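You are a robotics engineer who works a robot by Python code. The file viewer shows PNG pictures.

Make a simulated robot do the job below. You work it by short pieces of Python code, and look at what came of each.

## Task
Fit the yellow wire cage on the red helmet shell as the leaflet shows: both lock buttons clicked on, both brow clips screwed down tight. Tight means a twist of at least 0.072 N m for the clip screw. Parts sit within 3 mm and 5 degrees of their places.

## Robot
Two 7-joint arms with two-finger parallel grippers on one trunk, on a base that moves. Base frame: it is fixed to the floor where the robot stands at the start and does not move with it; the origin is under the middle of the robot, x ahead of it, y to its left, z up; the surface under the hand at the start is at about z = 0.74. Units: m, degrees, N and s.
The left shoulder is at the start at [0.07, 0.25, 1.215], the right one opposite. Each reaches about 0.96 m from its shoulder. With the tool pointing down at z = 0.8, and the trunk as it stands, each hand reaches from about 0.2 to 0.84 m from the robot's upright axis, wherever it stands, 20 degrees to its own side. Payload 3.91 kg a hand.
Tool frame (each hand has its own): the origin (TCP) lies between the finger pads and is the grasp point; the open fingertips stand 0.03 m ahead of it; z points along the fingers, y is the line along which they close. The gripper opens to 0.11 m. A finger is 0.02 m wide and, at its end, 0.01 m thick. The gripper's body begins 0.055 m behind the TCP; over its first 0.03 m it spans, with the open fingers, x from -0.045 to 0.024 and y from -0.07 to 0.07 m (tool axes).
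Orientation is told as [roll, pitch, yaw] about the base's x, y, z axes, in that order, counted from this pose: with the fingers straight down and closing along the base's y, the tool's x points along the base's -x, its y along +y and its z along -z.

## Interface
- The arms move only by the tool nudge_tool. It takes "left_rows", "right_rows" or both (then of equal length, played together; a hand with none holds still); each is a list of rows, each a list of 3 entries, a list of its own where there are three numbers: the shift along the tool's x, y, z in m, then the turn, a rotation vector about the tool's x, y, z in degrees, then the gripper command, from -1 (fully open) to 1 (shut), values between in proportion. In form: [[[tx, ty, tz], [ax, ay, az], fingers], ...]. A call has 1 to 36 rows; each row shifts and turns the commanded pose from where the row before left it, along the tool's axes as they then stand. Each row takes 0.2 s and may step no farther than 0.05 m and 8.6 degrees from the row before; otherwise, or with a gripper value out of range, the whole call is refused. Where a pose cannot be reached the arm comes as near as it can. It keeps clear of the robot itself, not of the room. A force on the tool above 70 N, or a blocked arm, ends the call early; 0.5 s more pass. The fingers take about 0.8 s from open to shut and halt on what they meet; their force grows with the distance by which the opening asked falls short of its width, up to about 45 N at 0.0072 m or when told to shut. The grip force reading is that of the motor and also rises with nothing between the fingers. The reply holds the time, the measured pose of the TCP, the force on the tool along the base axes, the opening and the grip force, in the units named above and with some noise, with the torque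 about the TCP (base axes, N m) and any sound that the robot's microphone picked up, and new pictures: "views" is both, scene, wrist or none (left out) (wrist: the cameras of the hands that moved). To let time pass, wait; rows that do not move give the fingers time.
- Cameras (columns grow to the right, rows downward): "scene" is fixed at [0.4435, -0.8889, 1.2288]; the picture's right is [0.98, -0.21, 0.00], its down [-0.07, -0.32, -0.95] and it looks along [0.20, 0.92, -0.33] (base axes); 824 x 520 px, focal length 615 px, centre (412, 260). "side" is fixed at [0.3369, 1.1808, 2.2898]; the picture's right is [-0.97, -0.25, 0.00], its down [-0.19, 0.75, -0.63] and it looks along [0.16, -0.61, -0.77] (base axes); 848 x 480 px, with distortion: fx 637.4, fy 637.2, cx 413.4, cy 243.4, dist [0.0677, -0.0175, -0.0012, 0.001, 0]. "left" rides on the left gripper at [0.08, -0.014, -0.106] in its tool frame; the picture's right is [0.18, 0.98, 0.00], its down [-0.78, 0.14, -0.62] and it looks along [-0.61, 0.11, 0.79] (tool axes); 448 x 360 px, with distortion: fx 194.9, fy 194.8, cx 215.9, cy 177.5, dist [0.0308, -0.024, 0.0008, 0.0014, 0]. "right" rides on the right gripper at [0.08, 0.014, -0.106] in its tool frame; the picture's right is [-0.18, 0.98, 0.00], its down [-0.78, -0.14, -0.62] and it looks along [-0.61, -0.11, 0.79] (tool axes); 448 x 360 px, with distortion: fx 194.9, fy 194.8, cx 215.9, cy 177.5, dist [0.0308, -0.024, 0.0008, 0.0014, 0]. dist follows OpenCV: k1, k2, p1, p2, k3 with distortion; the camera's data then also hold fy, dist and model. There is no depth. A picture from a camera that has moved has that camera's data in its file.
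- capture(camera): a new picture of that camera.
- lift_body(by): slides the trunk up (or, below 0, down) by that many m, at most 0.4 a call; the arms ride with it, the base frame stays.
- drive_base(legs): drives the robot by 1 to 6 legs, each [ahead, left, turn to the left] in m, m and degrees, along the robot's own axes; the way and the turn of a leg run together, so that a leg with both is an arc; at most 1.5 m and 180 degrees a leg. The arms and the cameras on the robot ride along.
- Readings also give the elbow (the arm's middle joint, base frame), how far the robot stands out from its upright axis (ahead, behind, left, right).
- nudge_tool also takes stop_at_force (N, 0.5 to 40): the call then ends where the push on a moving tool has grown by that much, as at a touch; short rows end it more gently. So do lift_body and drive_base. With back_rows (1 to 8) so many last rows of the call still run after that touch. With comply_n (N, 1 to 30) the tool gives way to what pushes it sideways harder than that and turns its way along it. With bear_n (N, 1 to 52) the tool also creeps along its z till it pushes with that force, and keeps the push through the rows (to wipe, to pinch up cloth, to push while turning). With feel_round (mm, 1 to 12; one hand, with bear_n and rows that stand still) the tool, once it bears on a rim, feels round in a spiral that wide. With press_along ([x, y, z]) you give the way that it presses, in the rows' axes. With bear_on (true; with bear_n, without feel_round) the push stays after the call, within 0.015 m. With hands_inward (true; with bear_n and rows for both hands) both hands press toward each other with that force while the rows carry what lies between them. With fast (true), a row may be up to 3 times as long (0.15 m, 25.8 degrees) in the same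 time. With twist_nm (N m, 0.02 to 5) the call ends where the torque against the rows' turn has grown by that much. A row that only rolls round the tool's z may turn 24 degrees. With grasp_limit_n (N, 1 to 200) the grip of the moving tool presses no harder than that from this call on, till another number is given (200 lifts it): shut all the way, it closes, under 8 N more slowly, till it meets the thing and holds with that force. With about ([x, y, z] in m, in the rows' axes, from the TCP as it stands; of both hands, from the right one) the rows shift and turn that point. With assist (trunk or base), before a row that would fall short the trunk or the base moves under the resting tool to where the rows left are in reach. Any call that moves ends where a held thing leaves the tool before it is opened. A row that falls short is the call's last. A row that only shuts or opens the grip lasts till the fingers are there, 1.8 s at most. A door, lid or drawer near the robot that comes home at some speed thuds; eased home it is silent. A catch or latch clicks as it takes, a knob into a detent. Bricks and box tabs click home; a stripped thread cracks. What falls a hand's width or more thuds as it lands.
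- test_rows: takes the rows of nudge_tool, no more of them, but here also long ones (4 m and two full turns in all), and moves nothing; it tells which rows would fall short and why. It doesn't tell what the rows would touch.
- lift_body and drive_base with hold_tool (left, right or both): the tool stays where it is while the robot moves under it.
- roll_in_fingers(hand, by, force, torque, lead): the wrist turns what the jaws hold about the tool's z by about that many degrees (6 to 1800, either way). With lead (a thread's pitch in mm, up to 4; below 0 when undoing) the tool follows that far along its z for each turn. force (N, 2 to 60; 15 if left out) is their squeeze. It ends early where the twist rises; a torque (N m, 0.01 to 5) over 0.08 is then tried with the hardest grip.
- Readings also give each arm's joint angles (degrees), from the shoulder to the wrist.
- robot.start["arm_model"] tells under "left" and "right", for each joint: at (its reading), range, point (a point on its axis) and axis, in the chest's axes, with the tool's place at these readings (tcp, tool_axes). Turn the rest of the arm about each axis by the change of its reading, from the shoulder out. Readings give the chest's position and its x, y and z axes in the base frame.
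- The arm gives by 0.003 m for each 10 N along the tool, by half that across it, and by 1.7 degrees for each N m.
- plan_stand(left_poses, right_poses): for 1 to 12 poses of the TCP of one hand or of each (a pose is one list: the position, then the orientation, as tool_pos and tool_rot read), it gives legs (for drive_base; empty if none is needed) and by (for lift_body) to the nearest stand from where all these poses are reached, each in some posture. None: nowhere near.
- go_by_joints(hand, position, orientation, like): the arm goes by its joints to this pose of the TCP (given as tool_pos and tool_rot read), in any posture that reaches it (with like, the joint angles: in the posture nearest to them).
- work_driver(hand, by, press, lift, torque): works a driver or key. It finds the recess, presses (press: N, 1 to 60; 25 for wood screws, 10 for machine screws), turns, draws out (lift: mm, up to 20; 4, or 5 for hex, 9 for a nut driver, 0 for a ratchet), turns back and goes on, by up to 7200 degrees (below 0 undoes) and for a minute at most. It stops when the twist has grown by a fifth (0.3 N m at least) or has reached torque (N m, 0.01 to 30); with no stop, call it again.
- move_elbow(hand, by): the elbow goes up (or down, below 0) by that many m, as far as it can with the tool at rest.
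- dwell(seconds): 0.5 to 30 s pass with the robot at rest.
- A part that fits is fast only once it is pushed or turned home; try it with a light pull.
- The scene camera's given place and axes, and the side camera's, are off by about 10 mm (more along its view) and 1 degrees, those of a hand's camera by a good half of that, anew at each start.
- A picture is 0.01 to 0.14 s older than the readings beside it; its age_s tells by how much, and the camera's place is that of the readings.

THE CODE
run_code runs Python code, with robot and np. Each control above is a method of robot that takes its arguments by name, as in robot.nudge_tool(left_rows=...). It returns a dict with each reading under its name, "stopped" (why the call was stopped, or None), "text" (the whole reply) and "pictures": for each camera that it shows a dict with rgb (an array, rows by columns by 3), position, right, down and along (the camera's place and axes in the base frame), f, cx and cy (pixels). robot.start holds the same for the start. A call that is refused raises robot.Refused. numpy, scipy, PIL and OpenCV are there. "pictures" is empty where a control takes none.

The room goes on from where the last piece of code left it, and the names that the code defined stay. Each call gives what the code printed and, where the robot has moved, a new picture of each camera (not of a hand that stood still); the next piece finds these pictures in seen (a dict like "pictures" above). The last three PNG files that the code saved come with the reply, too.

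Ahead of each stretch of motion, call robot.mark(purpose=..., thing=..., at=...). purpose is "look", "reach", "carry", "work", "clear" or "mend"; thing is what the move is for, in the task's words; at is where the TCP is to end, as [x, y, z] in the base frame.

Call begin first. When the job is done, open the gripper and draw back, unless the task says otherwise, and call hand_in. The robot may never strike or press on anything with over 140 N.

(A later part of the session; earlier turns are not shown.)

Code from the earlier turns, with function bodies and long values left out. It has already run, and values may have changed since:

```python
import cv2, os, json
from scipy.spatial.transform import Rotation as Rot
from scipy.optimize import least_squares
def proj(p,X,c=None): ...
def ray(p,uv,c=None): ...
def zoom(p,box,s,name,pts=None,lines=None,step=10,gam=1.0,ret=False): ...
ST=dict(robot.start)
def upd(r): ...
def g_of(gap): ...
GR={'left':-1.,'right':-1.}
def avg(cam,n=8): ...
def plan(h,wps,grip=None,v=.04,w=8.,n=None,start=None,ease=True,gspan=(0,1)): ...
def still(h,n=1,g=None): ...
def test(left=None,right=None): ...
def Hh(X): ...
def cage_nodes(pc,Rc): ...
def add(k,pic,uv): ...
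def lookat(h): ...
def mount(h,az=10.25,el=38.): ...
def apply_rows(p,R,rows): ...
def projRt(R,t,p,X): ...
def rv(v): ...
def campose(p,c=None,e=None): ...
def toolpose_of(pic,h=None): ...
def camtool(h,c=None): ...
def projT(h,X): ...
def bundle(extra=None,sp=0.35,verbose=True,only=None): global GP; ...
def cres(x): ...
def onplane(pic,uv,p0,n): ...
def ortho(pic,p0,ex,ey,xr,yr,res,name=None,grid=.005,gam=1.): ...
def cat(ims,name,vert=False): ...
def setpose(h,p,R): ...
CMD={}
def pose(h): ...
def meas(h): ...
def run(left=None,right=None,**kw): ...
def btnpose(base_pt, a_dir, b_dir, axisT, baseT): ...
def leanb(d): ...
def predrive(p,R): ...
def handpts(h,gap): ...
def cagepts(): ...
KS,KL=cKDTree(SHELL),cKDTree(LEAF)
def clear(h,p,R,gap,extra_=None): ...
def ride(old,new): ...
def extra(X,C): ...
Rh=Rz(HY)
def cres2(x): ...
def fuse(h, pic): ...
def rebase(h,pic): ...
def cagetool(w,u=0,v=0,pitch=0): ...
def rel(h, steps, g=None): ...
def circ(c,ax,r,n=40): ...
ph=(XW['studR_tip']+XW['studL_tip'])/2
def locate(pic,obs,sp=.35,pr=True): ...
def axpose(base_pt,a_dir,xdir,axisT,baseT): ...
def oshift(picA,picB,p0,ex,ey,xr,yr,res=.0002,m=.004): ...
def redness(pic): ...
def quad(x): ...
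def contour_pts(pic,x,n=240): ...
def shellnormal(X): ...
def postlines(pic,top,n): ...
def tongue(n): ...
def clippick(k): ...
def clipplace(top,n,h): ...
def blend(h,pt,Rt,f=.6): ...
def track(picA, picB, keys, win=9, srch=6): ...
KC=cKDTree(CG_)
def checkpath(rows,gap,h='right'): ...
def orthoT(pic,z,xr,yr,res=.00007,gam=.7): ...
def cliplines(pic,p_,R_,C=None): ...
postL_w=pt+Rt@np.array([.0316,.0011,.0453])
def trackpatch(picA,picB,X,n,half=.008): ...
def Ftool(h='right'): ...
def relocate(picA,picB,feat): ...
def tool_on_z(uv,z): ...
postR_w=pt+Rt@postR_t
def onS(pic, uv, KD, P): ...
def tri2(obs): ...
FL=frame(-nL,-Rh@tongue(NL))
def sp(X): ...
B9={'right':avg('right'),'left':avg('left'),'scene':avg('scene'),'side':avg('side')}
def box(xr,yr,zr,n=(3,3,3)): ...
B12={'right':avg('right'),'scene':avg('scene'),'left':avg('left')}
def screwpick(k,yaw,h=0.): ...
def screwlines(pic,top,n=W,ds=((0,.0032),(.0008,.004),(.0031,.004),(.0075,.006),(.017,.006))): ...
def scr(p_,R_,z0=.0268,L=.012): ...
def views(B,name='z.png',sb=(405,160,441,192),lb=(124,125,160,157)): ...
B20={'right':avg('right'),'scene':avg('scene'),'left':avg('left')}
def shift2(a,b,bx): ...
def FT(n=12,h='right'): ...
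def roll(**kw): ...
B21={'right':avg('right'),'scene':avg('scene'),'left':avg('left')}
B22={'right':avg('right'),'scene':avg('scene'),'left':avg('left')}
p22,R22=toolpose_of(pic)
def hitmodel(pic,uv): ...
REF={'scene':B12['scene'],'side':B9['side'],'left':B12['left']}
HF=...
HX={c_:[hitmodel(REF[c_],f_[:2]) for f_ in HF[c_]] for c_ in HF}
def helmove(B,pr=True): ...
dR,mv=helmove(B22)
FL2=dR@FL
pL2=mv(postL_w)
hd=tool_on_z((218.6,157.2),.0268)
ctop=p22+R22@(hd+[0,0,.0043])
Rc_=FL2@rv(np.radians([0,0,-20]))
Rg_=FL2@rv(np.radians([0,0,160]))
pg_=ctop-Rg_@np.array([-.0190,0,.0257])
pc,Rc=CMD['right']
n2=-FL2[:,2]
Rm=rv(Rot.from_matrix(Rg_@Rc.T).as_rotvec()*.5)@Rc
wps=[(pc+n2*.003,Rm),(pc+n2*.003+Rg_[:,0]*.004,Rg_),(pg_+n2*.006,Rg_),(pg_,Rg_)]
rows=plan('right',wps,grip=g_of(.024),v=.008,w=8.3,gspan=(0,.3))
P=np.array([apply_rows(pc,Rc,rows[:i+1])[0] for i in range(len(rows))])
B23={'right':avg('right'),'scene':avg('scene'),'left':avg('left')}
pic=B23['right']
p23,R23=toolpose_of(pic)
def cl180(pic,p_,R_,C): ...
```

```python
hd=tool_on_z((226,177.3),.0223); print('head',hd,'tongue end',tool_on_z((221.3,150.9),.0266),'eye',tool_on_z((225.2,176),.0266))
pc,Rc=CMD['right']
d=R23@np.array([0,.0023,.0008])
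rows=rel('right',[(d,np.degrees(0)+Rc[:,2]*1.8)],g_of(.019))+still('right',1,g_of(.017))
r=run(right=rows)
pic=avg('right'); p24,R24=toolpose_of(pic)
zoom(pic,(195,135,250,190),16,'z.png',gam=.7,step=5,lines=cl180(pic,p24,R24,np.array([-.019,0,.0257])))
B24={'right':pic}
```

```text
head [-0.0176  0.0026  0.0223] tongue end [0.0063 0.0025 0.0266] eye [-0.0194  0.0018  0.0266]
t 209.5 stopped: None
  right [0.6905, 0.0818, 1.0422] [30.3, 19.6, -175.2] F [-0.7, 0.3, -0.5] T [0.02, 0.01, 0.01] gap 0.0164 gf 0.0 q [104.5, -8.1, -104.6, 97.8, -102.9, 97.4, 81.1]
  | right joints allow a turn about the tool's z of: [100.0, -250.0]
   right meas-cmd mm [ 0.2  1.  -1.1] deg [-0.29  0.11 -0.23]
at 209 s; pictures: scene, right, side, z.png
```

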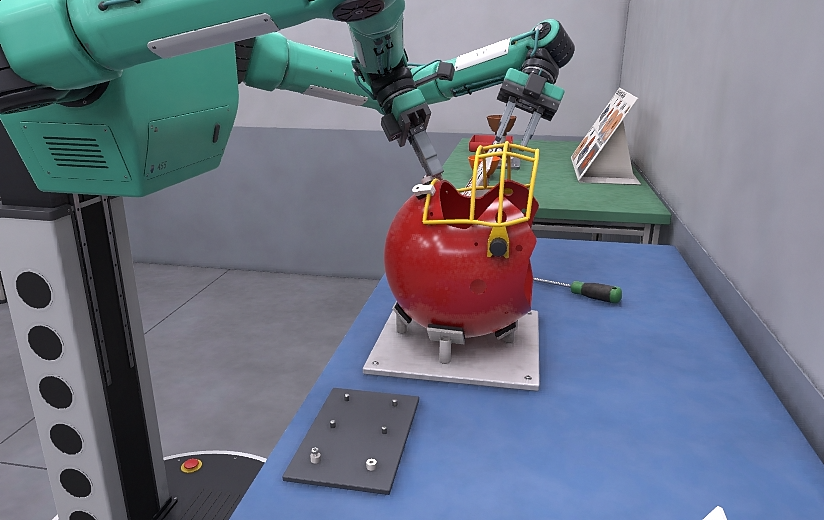

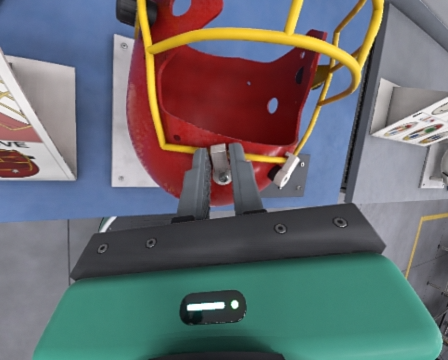

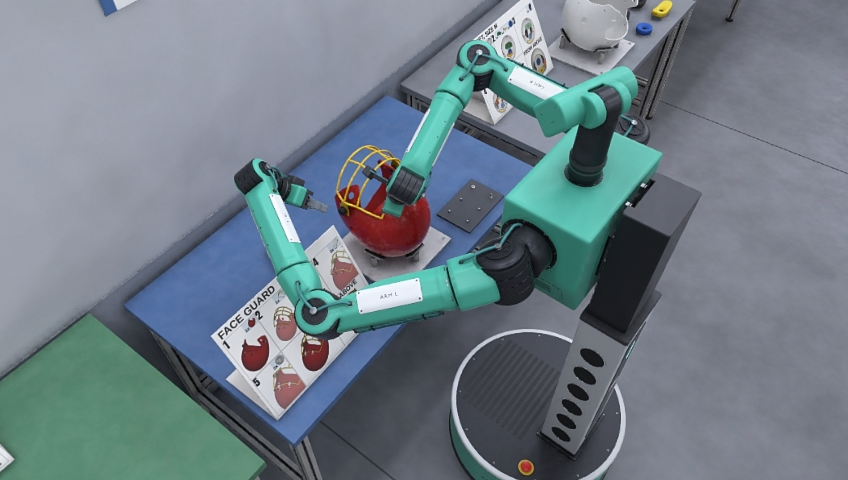

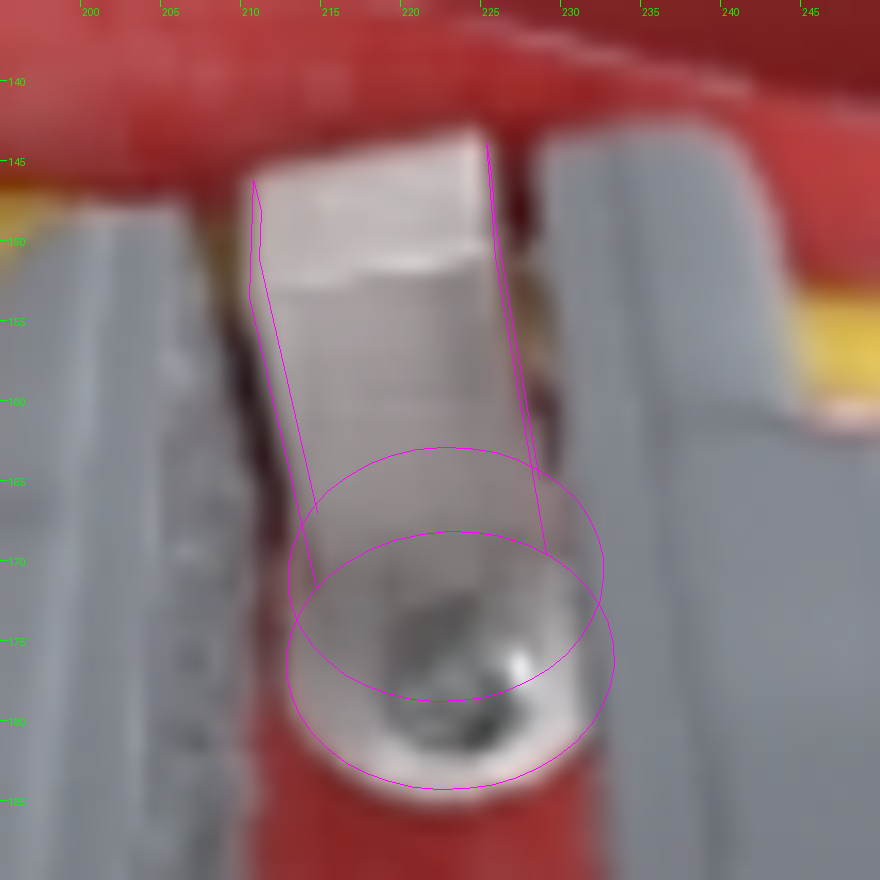

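```python
ax=tool_on_z((223.5,178.),.0215); print(ax)
r=run(right=still('right',1,g_of(.0135))+still('right',3,g_of(.0102))); print(Ftool())
def turn_about(deg,n,axT,g=None):
    pc,Rc=CMD['right']; piv=pc+Rc@np.array([axT[0],axT[1],0])
    return rel('right',[((0,0,0),Rc[:,2]*deg/n,piv)]*n,g)
robot.mark(purpose='work',thing='left brow clip',at=apply_rows(*CMD['right'],turn_about(18,1,ax))[0].tolist())
r=run(right=turn_about(6,3,ax),twist_nm=.2); print(Ftool())
B25={'right':avg('right'),'scene':avg('scene'),'left':avg('left'),'side':avg('side')}
dR,mv=helmove(B25)
pic=B25['right']; p25,R25=toolpose_of(pic); print(np.degrees(Rot.from_matrix((dR@FL).T@R25).as_rotvec()))
zoom(pic,(185,130,260,195),13,'z.png',gam=.7,step=5,lines=cl180(pic,p25,R25,np.array([-.019,0,.0257])))
```

```text
[-0.0173  0.0004  0.0215]
t 210.4 stopped: None
  right [0.69, 0.0818, 1.0422] [30.6, 19.4, -175.0] F [-2.0, -1.1, -0.6] T [0.03, -0.01, -0.03] gap 0.0123 gf 13.9 q [104.5, -8.2, -104.6, 97.7, -102.8, 97.5, 81.0]
  | right joints allow a turn about the tool's z of: [100.0, -250.0]
   right meas-cmd mm [-0.3  1.  -1.1] deg [-0.59  0.28 -0.13]
(array([-2.169 ,  0.8582,  0.3592]), array([ 0.0174, -0.0085,  0.0391]))
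t 211.7 stopped: None
  right [0.6906, 0.0796, 1.0439] [28.5, 22.3, 179.5] F [-1.4, 0.2, -0.4] T [-0.09, 0.18, 0.12] gap 0.0123 gf 13.6 q [104.2, -7.8, -104.2, 97.9, -103.1, 97.9, 86.5]
  | right joints allow a turn about the tool's z of: [90.0, -260.0]
   right meas-cmd mm [ 0.5  0.4 -0.3] deg [-0.49  0.35 -0.01]
(array([-1.4486, -0.0878, -0.2318]), array([-0.0392, -0.0879, -0.2136]))
18 feats; rot(helmet axes) [ 1.11  0.01 -1.06] shift [ 0.1 -1.4 -0. ] rms 0.22
[  0.1704  -0.6689 167.2116]
at 212 s; pictures: scene, right, side, z.png
```

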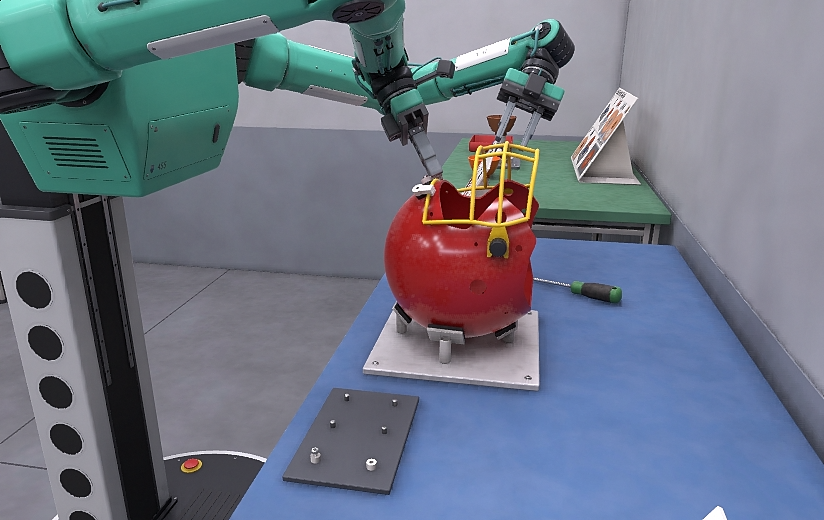

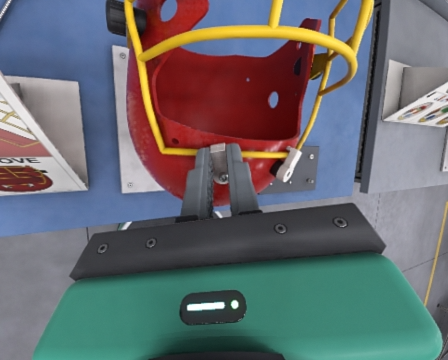

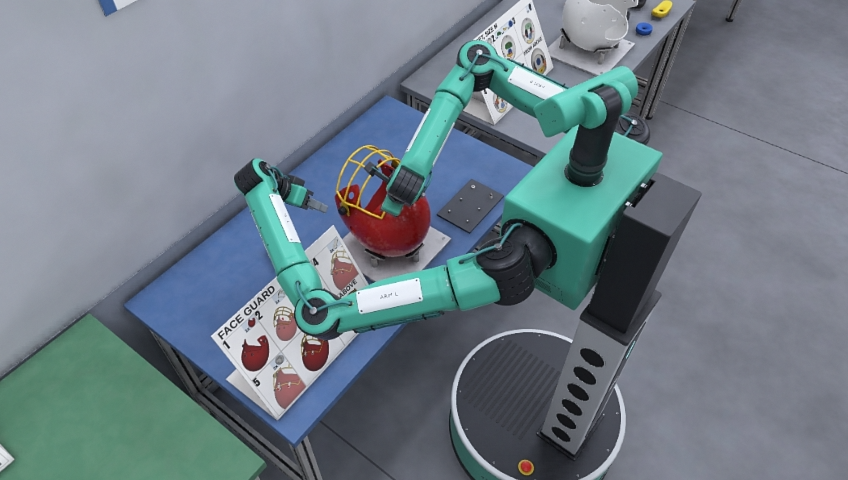

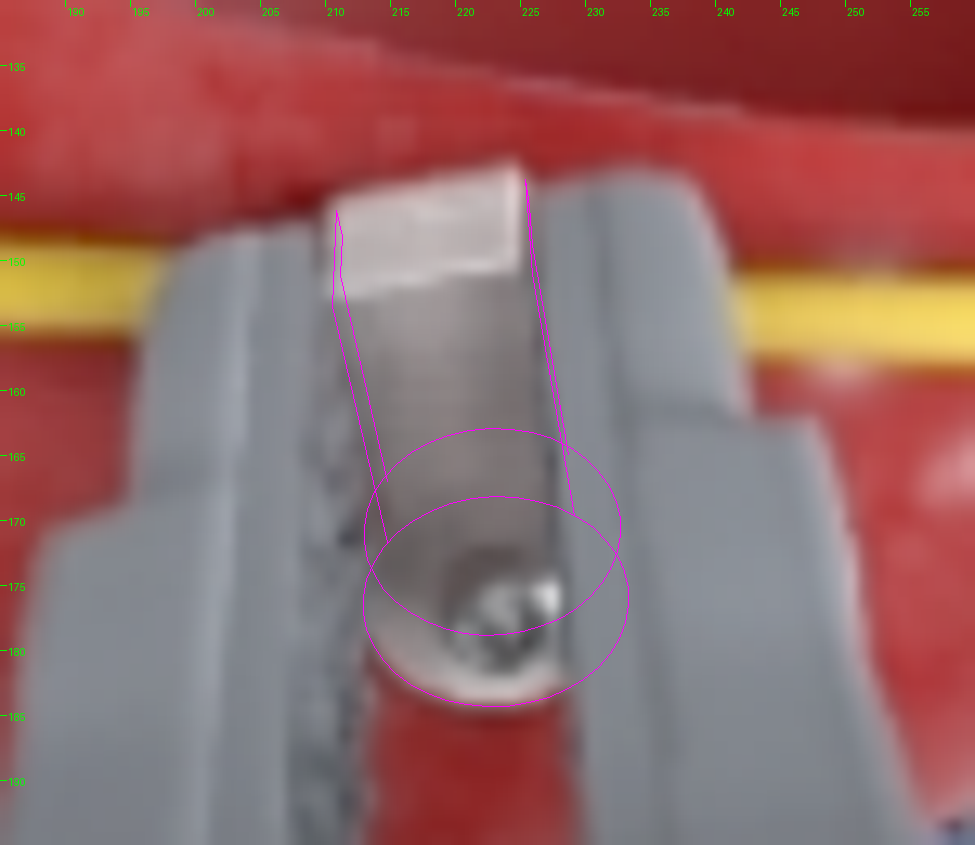

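```python
ax=np.array([-.0180,.0003,0])
GR['right']=g_of(.0085)
r=run(right=turn_about(13,6,ax),twist_nm=.2); print(Ftool())
B26={'right':avg('right'),'scene':avg('scene'),'left':avg('left'),'side':avg('side')}
dR,mv=helmove(B26)
pic=B26['right']; p26,R26=toolpose_of(pic); print(np.degrees(Rot.from_matrix((dR@FL).T@R26).as_rotvec()))
zoom(pic,(150,110,310,200),7,'z.png',gam=.7,step=10,lines=cl180(pic,p26,R26,np.array([-.019,0,.0257])))
```

```text
t 213.2 stopped: None
  right [0.6893, 0.0748, 1.0456] [22.8, 27.9, 166.4] F [-1.6, -0.6, -1.2] T [-0.12, 0.23, 0.12] gap 0.012 gf 21.4 q [103.4, -6.9, -103.3, 98.4, -103.8, 99.0, 99.2]
  | right joints allow a turn about the tool's z of: [80.0, -270.0]
   right meas-cmd mm [ 0.4 -0.8 -0.2] deg [-0.32  0.38 -0.09]
(array([-1.8112,  0.7299,  0.7395]), array([-0.0947, -0.108 , -0.2471]))
18 feats; rot(helmet axes) [ 1.69 -0.04 -1.83] shift [-0.1 -2.  -0.2] rms 0.3
[ -0.0587  -1.0776 179.4964]
at 213 s; pictures: scene, right, side, z.png
```

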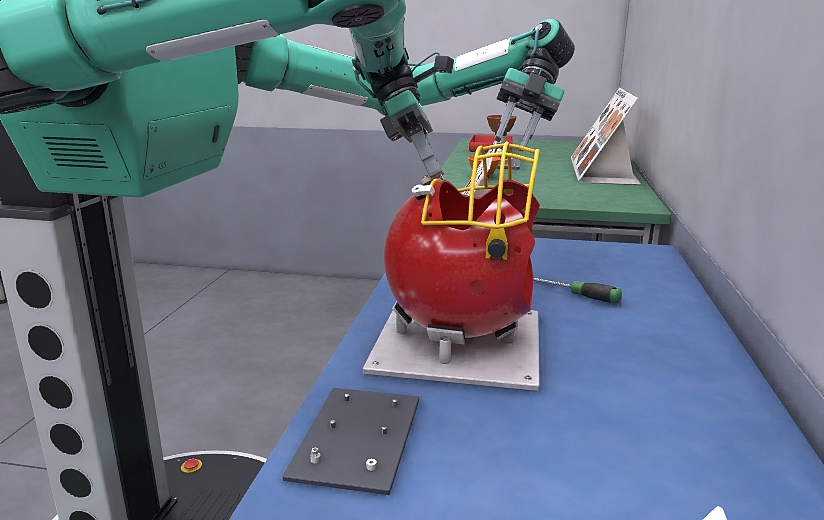

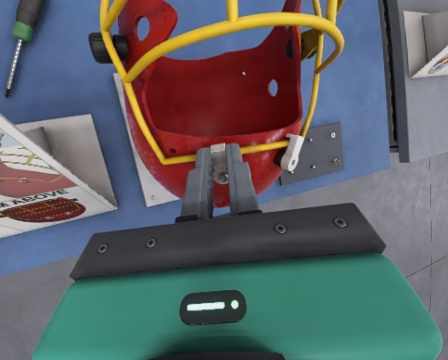

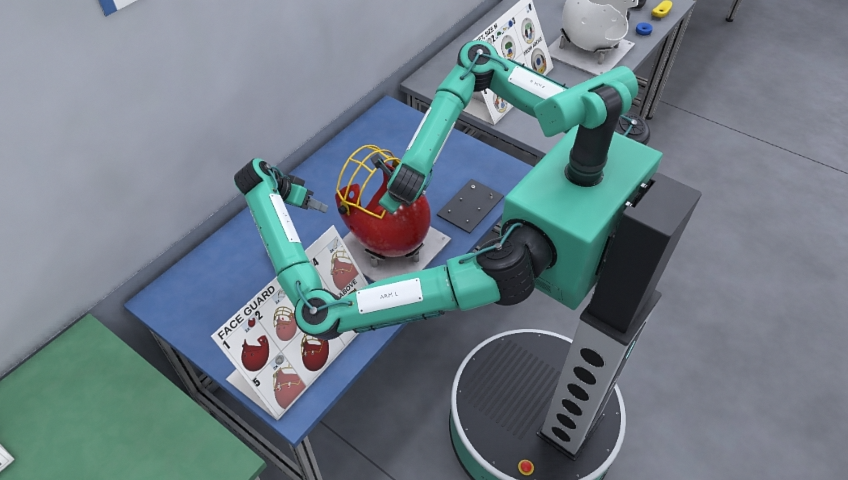

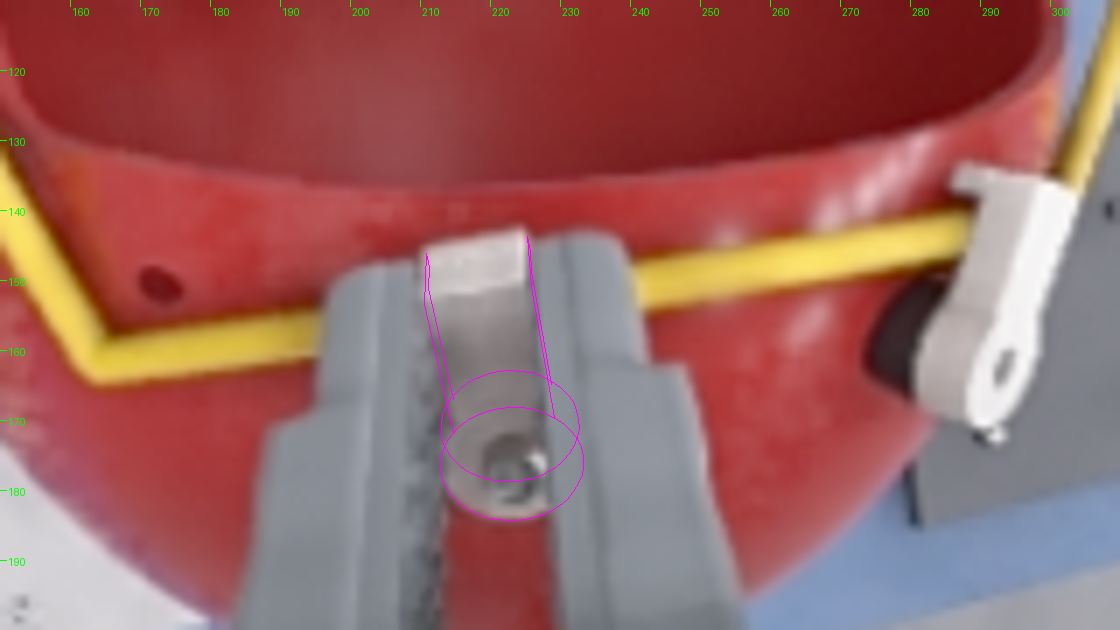

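```python
FL2=dR@FL; pL2=mv(postL_w); n2=-FL2[:,2]
pc,Rc=CMD['right']
axw=pc+Rc@np.array([-.0180,.0003,.0257])   # clip top on the axis, in commanded terms
print(FL2.T@(axw-pL2),FL2.T@(ctop-pL2))
Rs_=FL2@rv(np.radians([0,0,115]))
ps_=axw+n2*.0315
rows=still('right',2,g_of(.017)); GR['right']=g_of(.017)
Rm=rv(Rot.from_matrix(Rs_@Rc.T).as_rotvec()*.5)@Rc
wps=[(pc+n2*.009,Rc),((pc+n2*.012+ps_+n2*.006)/2,Rm),(ps_+n2*.004,Rs_),(ps_,Rs_)]
rows2=plan('right',wps,v=.008,w=8.3)
P=np.array([apply_rows(pc,Rc,rows2[:i+1])[0] for i in range(len(rows2))]); print(((P-axw)@Rc*1e3).round(1).T)
robot.mark(purpose='reach',thing='first clip screw',at=ps_.tolist())
r=run(right=rows+rows2,stop_at_force=6)
B27={'right':avg('right'),'scene':avg('scene'),'left':avg('left'),'side':avg('side')}
dR,mv=helmove(B27)
pic=B27['right']; p27,R27=toolpose_of(pic); print(R27.T@(mv(postL_w)-p27),np.degrees(Rot.from_matrix((dR@FL).T@R27).as_rotvec()))
views(B27,sb=(410,160,446,192))
zoom(pic,(190,115,260,180),14,'z2.png',gam=.7,step=5,lines=[projT('right',circ(np.array([0,0,z_]),np.array([0,0,1.]),.004)) for z_ in (.0268,.0311)]+cliplines(pic,p27+R27[:,2]*.0311,dR@FL,np.zeros(3)))
```

```text
[-0.0013  0.0003 -0.0029] [ 0.0004  0.0017 -0.0037]
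[[ 18.1  18.1  15.2  13.1  11.4   9.8   7.8   5.7   3.4   1.4   0.1   0.2]
 [ -0.3  -0.3  -0.3  -0.4  -0.3  -0.2   0.1   0.6   0.8   0.6   0.    0.1]
 [-28.9 -34.6 -36.2 -37.  -37.4 -37.5 -37.8 -38.1 -38.  -37.  -34.7 -31.5]]
t 216.6 stopped: None
  right [0.6725, 0.0821, 1.0421] [35.0, -6.1, -137.0] F [-0.9, 0.1, 0.3] T [0.06, -0.03, 0.01] gap 0.0169 gf 0.3 q [107.0, -8.3, -106.1, 100.8, -100.2, 95.7, 38.6]
  | right joints allow a turn about the tool's z of: [140.0, -210.0]
   right meas-cmd mm [ 0.9  0.3 -0.1] deg [-0.44 -0.01 -0.42]
18 feats; rot(helmet axes) [ 1.8  -0.09 -1.85] shift [-0.1 -1.9 -0.2] rms 0.34
[-0.0018 -0.0002  0.0342] [  0.3747  -0.5997 115.192 ]
at 217 s; pictures: scene, right, side, z.png, z2.png
```

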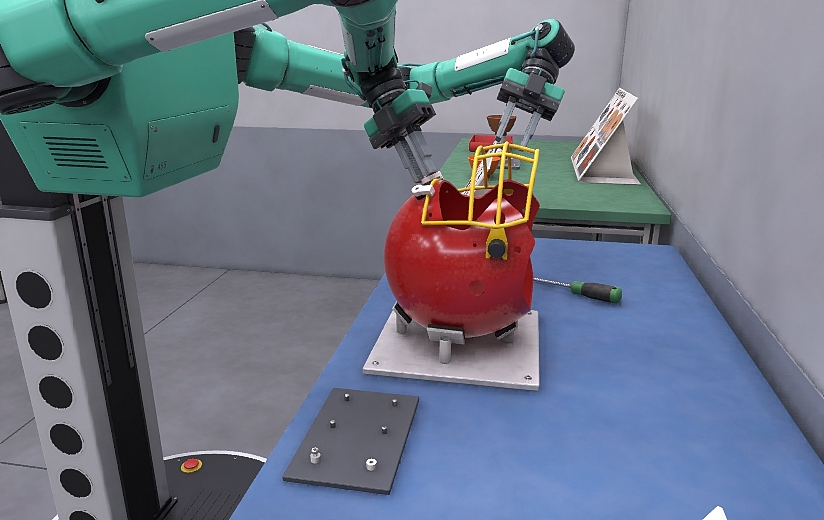

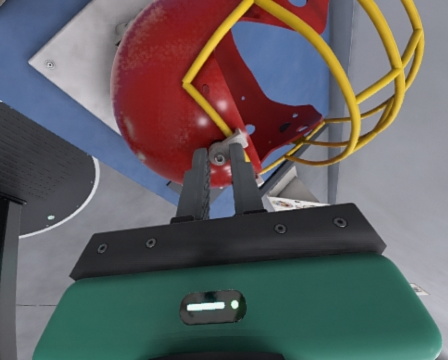

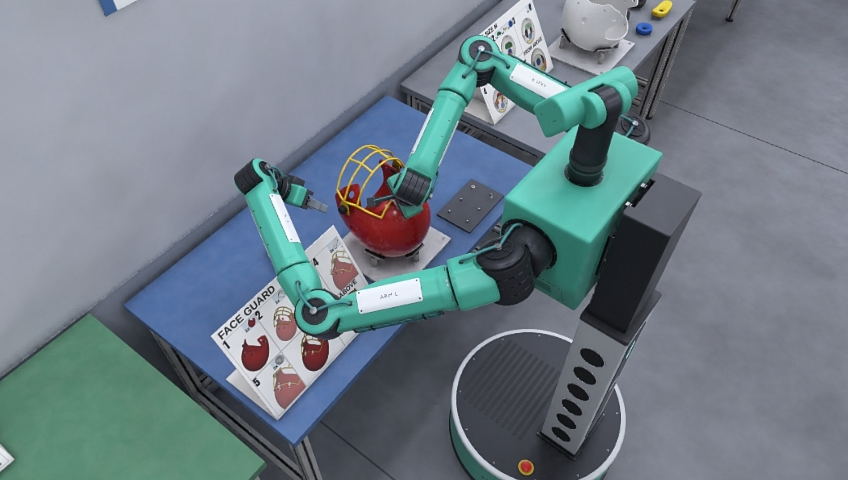

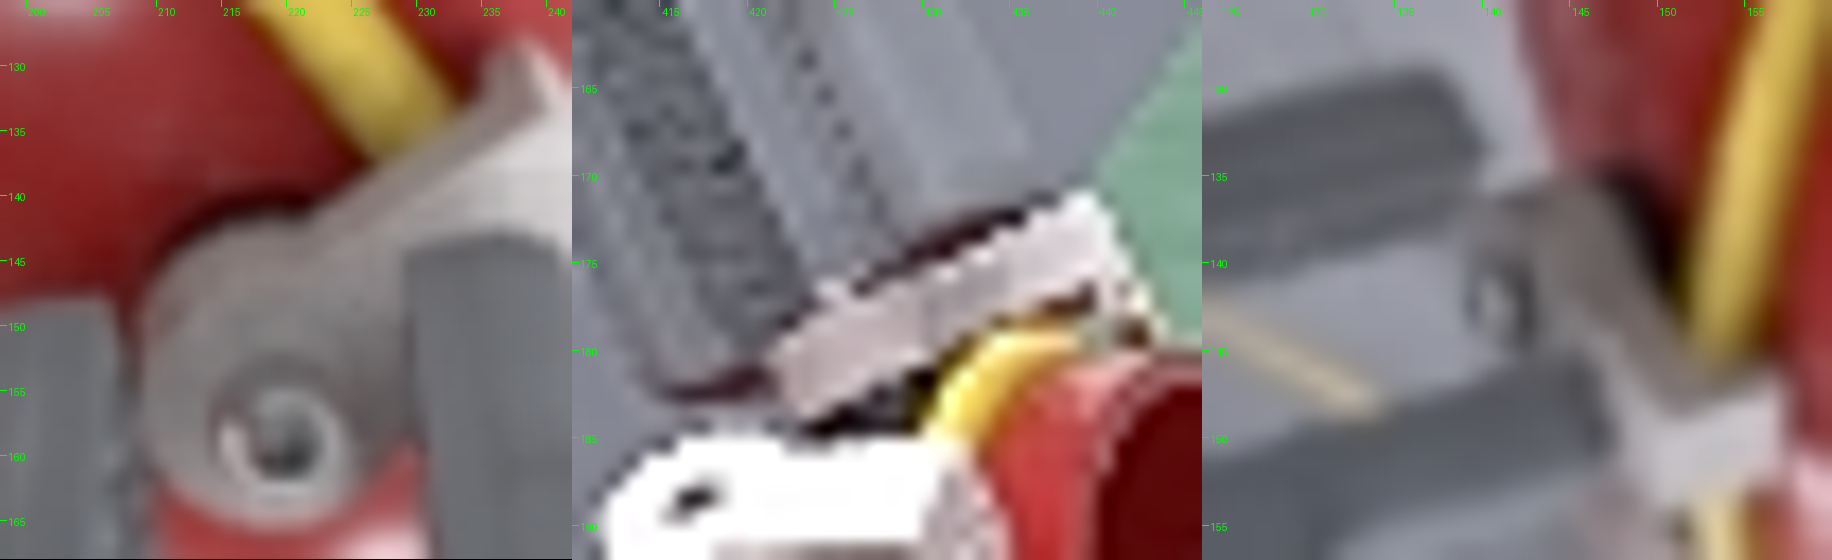

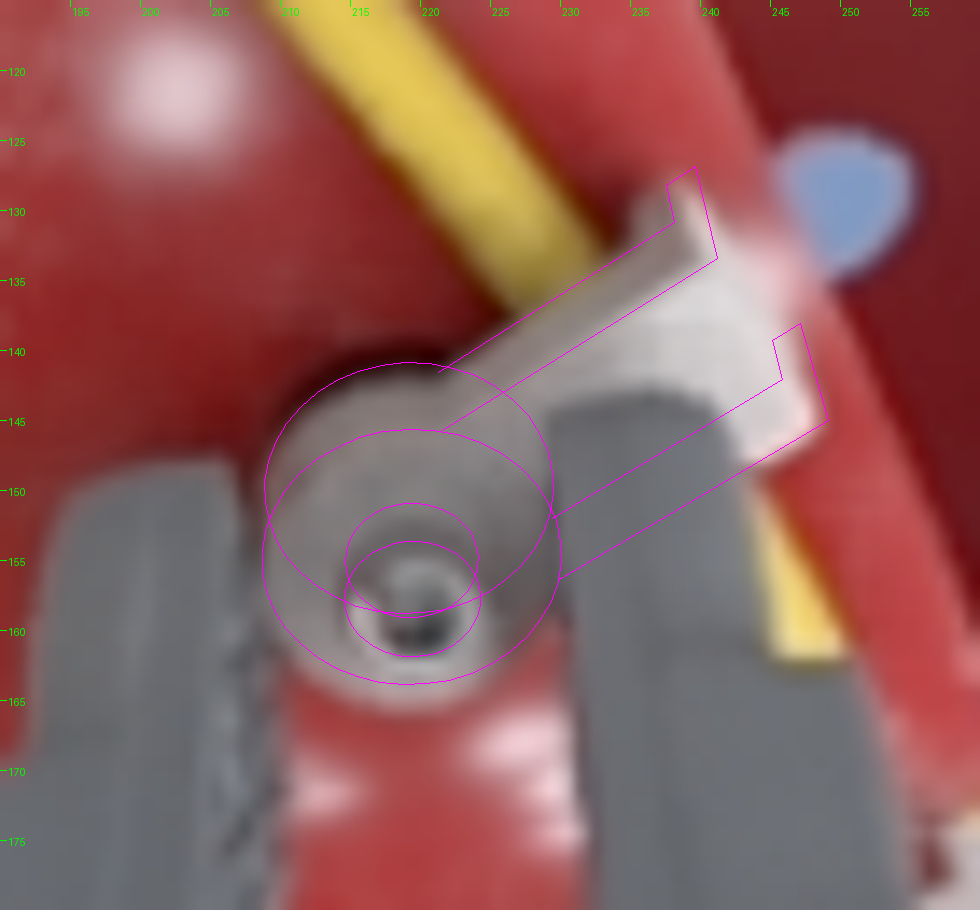

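```python
def fingerlines(pic,p_,R_,gap):
    L=[]
    for s_ in (1,-1):
        y0,y1=s_*gap/2,s_*(gap/2+.0105)
        L.append(np.array([[-.0095,y0,.03],[.0095,y0,.03],[.0095,y1,.03],[-.0095,y1,.03],[-.0095,y0,.03]]))
        for x_,y_ in ((-.0095,y0),(.0095,y0),(.0095,y1),(-.0095,y1)): L.append(np.array([[x_,y_,.03],[x_,y_,.018]]))
    return [proj(pic,p_+l@R_.T)+.5 for l in L]
ct=p27+R27@np.array([-.0014,0,.0311])
ims=[zoom(B27[c_],b_,24,None,gam=.7,ret=True,step=5,lines=fingerlines(B27[c_],p27,R27,.0169)+cliplines(B27[c_],ct,dR@FL,np.zeros(3))) for c_,b_ in (('scene',(410,164,446,190)),('left',(128,126,162,156)))]
cat(ims,'z.png')
ims=[zoom(B27[c_],b_,24,None,gam=.7,ret=True,step=5) for c_,b_ in (('scene',(410,164,446,190)),('left',(128,126,162,156)))]
cat(ims,'z2.png')
```

```text
at 217 s; pictures: z.png, z2.png
```

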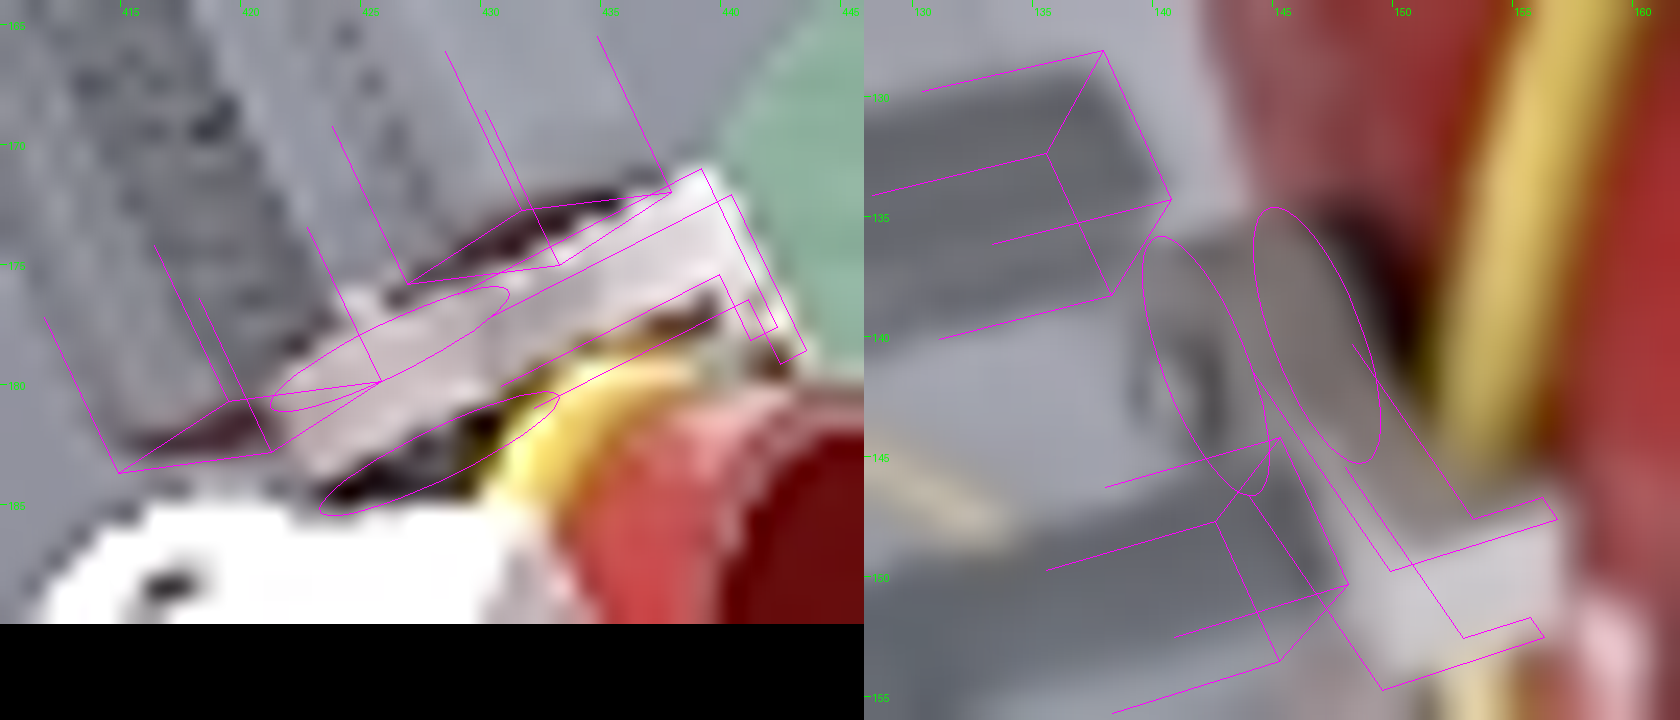

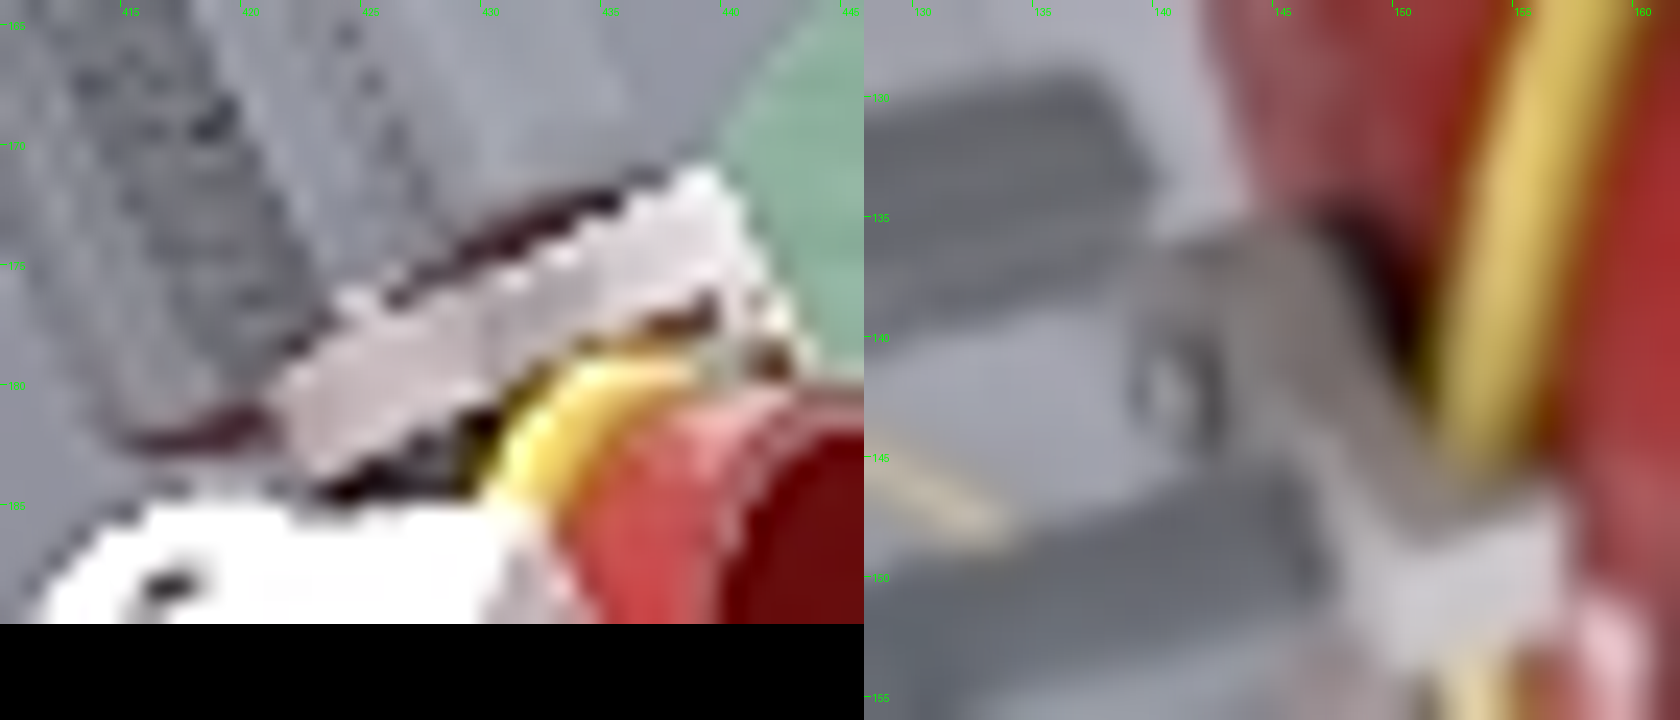

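```python
d=R27@np.array([-.0012,.0002,0])
robot.mark(purpose='work',thing='first clip screw',at=(p27+d).tolist())
r=run(right=rel('right',[(d,)],g_of(.012))+still('right',1,g_of(.009))+still('right',2,1.)); print(Ftool())
def holdT(n=5):
    o=[]
    for i in range(n):
        r=upd(robot.nudge_tool(right_rows=still('right',1))); o.append(np.concatenate(Ftool()))
    o=np.array(o); print('F',o[:,:3].mean(0).round(2),'T',o[:,3:].mean(0).round(3),'Tz each',o[:,5].round(3)); return o.mean(0)
a0=meas('right')[1]
if np.linalg.norm(Ftool()[0])<6 and .0062<ST['right_finger_gap']<.0078:
    r=run(right=[[[0,0,0],[0,0,3.],1.]]*30,twist_nm=.09); print(Ftool())
    print('turned',np.degrees(Rot.from_matrix(a0.T@meas('right')[1]).as_rotvec()))
    holdT(3)
B28={'right':avg('right'),'scene':avg('scene'),'left':avg('left'),'side':avg('side')}
dR,mv=helmove(B28)
views(B28,sb=(410,160,446,192))
```

```text
t 217.6 stopped: None
  right [0.6711, 0.0807, 1.0417] [34.9, -6.0, -136.9] F [2.2, -0.8, 1.0] T [0.06, -0.03, 0.02] gap 0.0072 gf 44.3 q [107.0, -8.1, -106.0, 101.1, -100.2, 95.7, 38.6]
  | right joints allow a turn about the tool's z of: [140.0, -210.0]
   right meas-cmd mm [ 0.3 -0.2 -0.7] deg [-0.3  -0.02 -0.33]
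(array([0.9494, 2.3443, 0.2877]), array([0.0211, 0.0644, 0.0177]))
t 223.9 stopped: stopped in row 18 (right hand): the torque grew by the amount asked; the commanded pose is now the measured one
  right [0.6706, 0.0802, 1.0422] [29.6, 20.3, -176.3] F [3.3, 0.2, 0.0] T [0.03, -0.01, -0.03] gap 0.0071 gf 44.2 q [105.1, -7.3, -104.1, 101.5, -102.2, 98.0, 85.0]
  | right joints allow a turn about the tool's z of: [90.0, -250.0]
  | stopped in row 18 (right hand): the torque grew by the amount asked; the commanded pose is now the measured one
   right meas-cmd mm [-0.2 -0.7 -0.2] deg [-14.49  20.16  35.13]
   (cmd reset)
(array([ 3.1007, -0.5549,  1.0039]), array([ 0.0171, -0.0086,  0.0392]))
turned [ 0.0559  0.3138 46.8024]
F [ 2.6  -0.93  0.17] T [0.022 0.03  0.018] Tz each [0.028 0.018 0.009]
18 feats; rot(helmet axes) [ 2.09 -0.13 -1.8 ] shift [-0.4 -2.  -0. ] rms 0.32
at 225 s; pictures: scene, right, side, z.png
```

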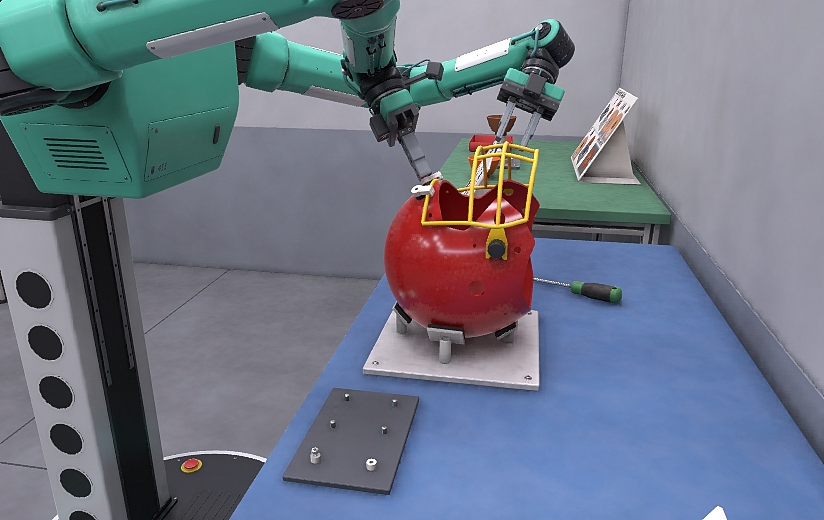

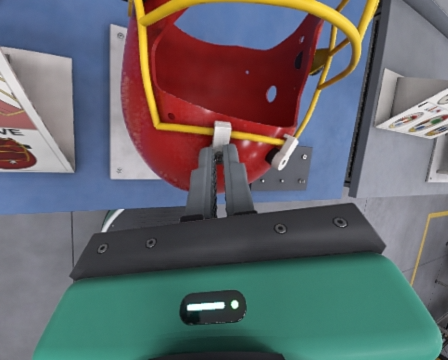

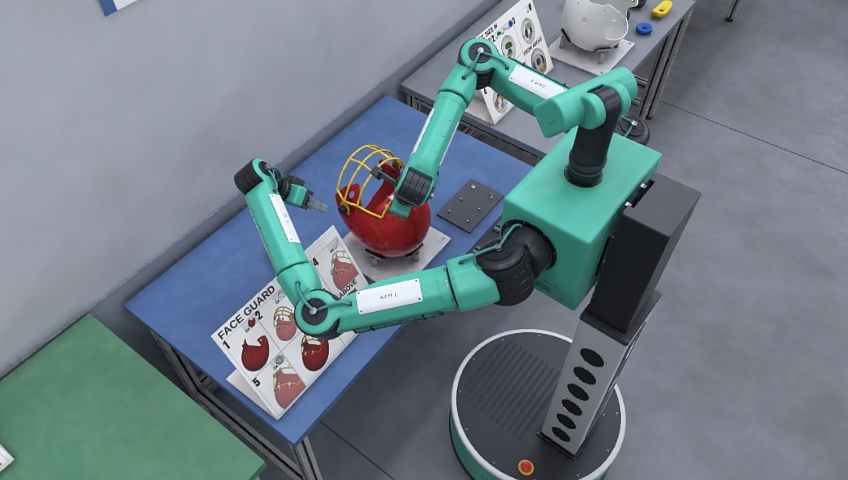

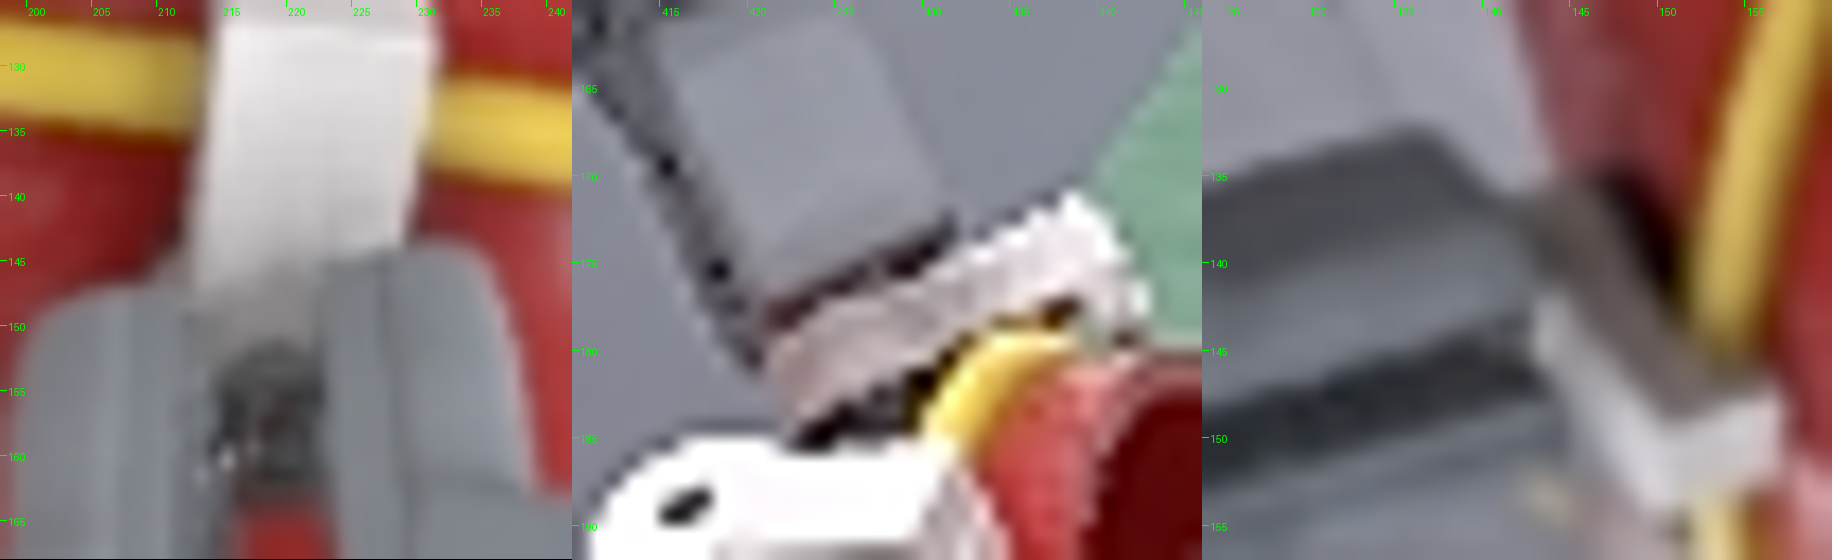

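```python
r=run(right=[[[0,0,0],[0,0,2.],1.]]*2); print(Ftool())
holdT(6)
pic=B28['right']; p28,R28=toolpose_of(pic)
im=orthoT(pic,.0311,(-.012,.04),(-.03,.03),res=.00006); im.save('z.png')
print(np.degrees(Rot.from_matrix((dR@FL).T@R28).as_rotvec()))
```

```text
t 225.4 stopped: None
  right [0.6708, 0.0802, 1.0422] [28.6, 21.9, -179.7] F [0.0, 0.5, -0.8] T [-0.04, 0.06, 0.05] gap 0.0071 gf 43.9 q [104.8, -7.3, -104.0, 101.2, -102.1, 98.4, 88.3]
  | right joints allow a turn about the tool's z of: [90.0, -260.0]
   right meas-cmd mm [0.2 0.  0. ] deg [-0.34  0.33  0.22]
(array([-0.296 , -0.7948,  0.4132]), array([-0.0182, -0.0236, -0.0825]))
F [-1.14 -0.49 -0.64] T [ 0.042 -0.037 -0.015] Tz each [-0.053 -0.011 -0.009 -0.046  0.018  0.009]
[ -0.1568  -0.7641 161.7359]
at 227 s; pictures: scene, right, side, z.png
```

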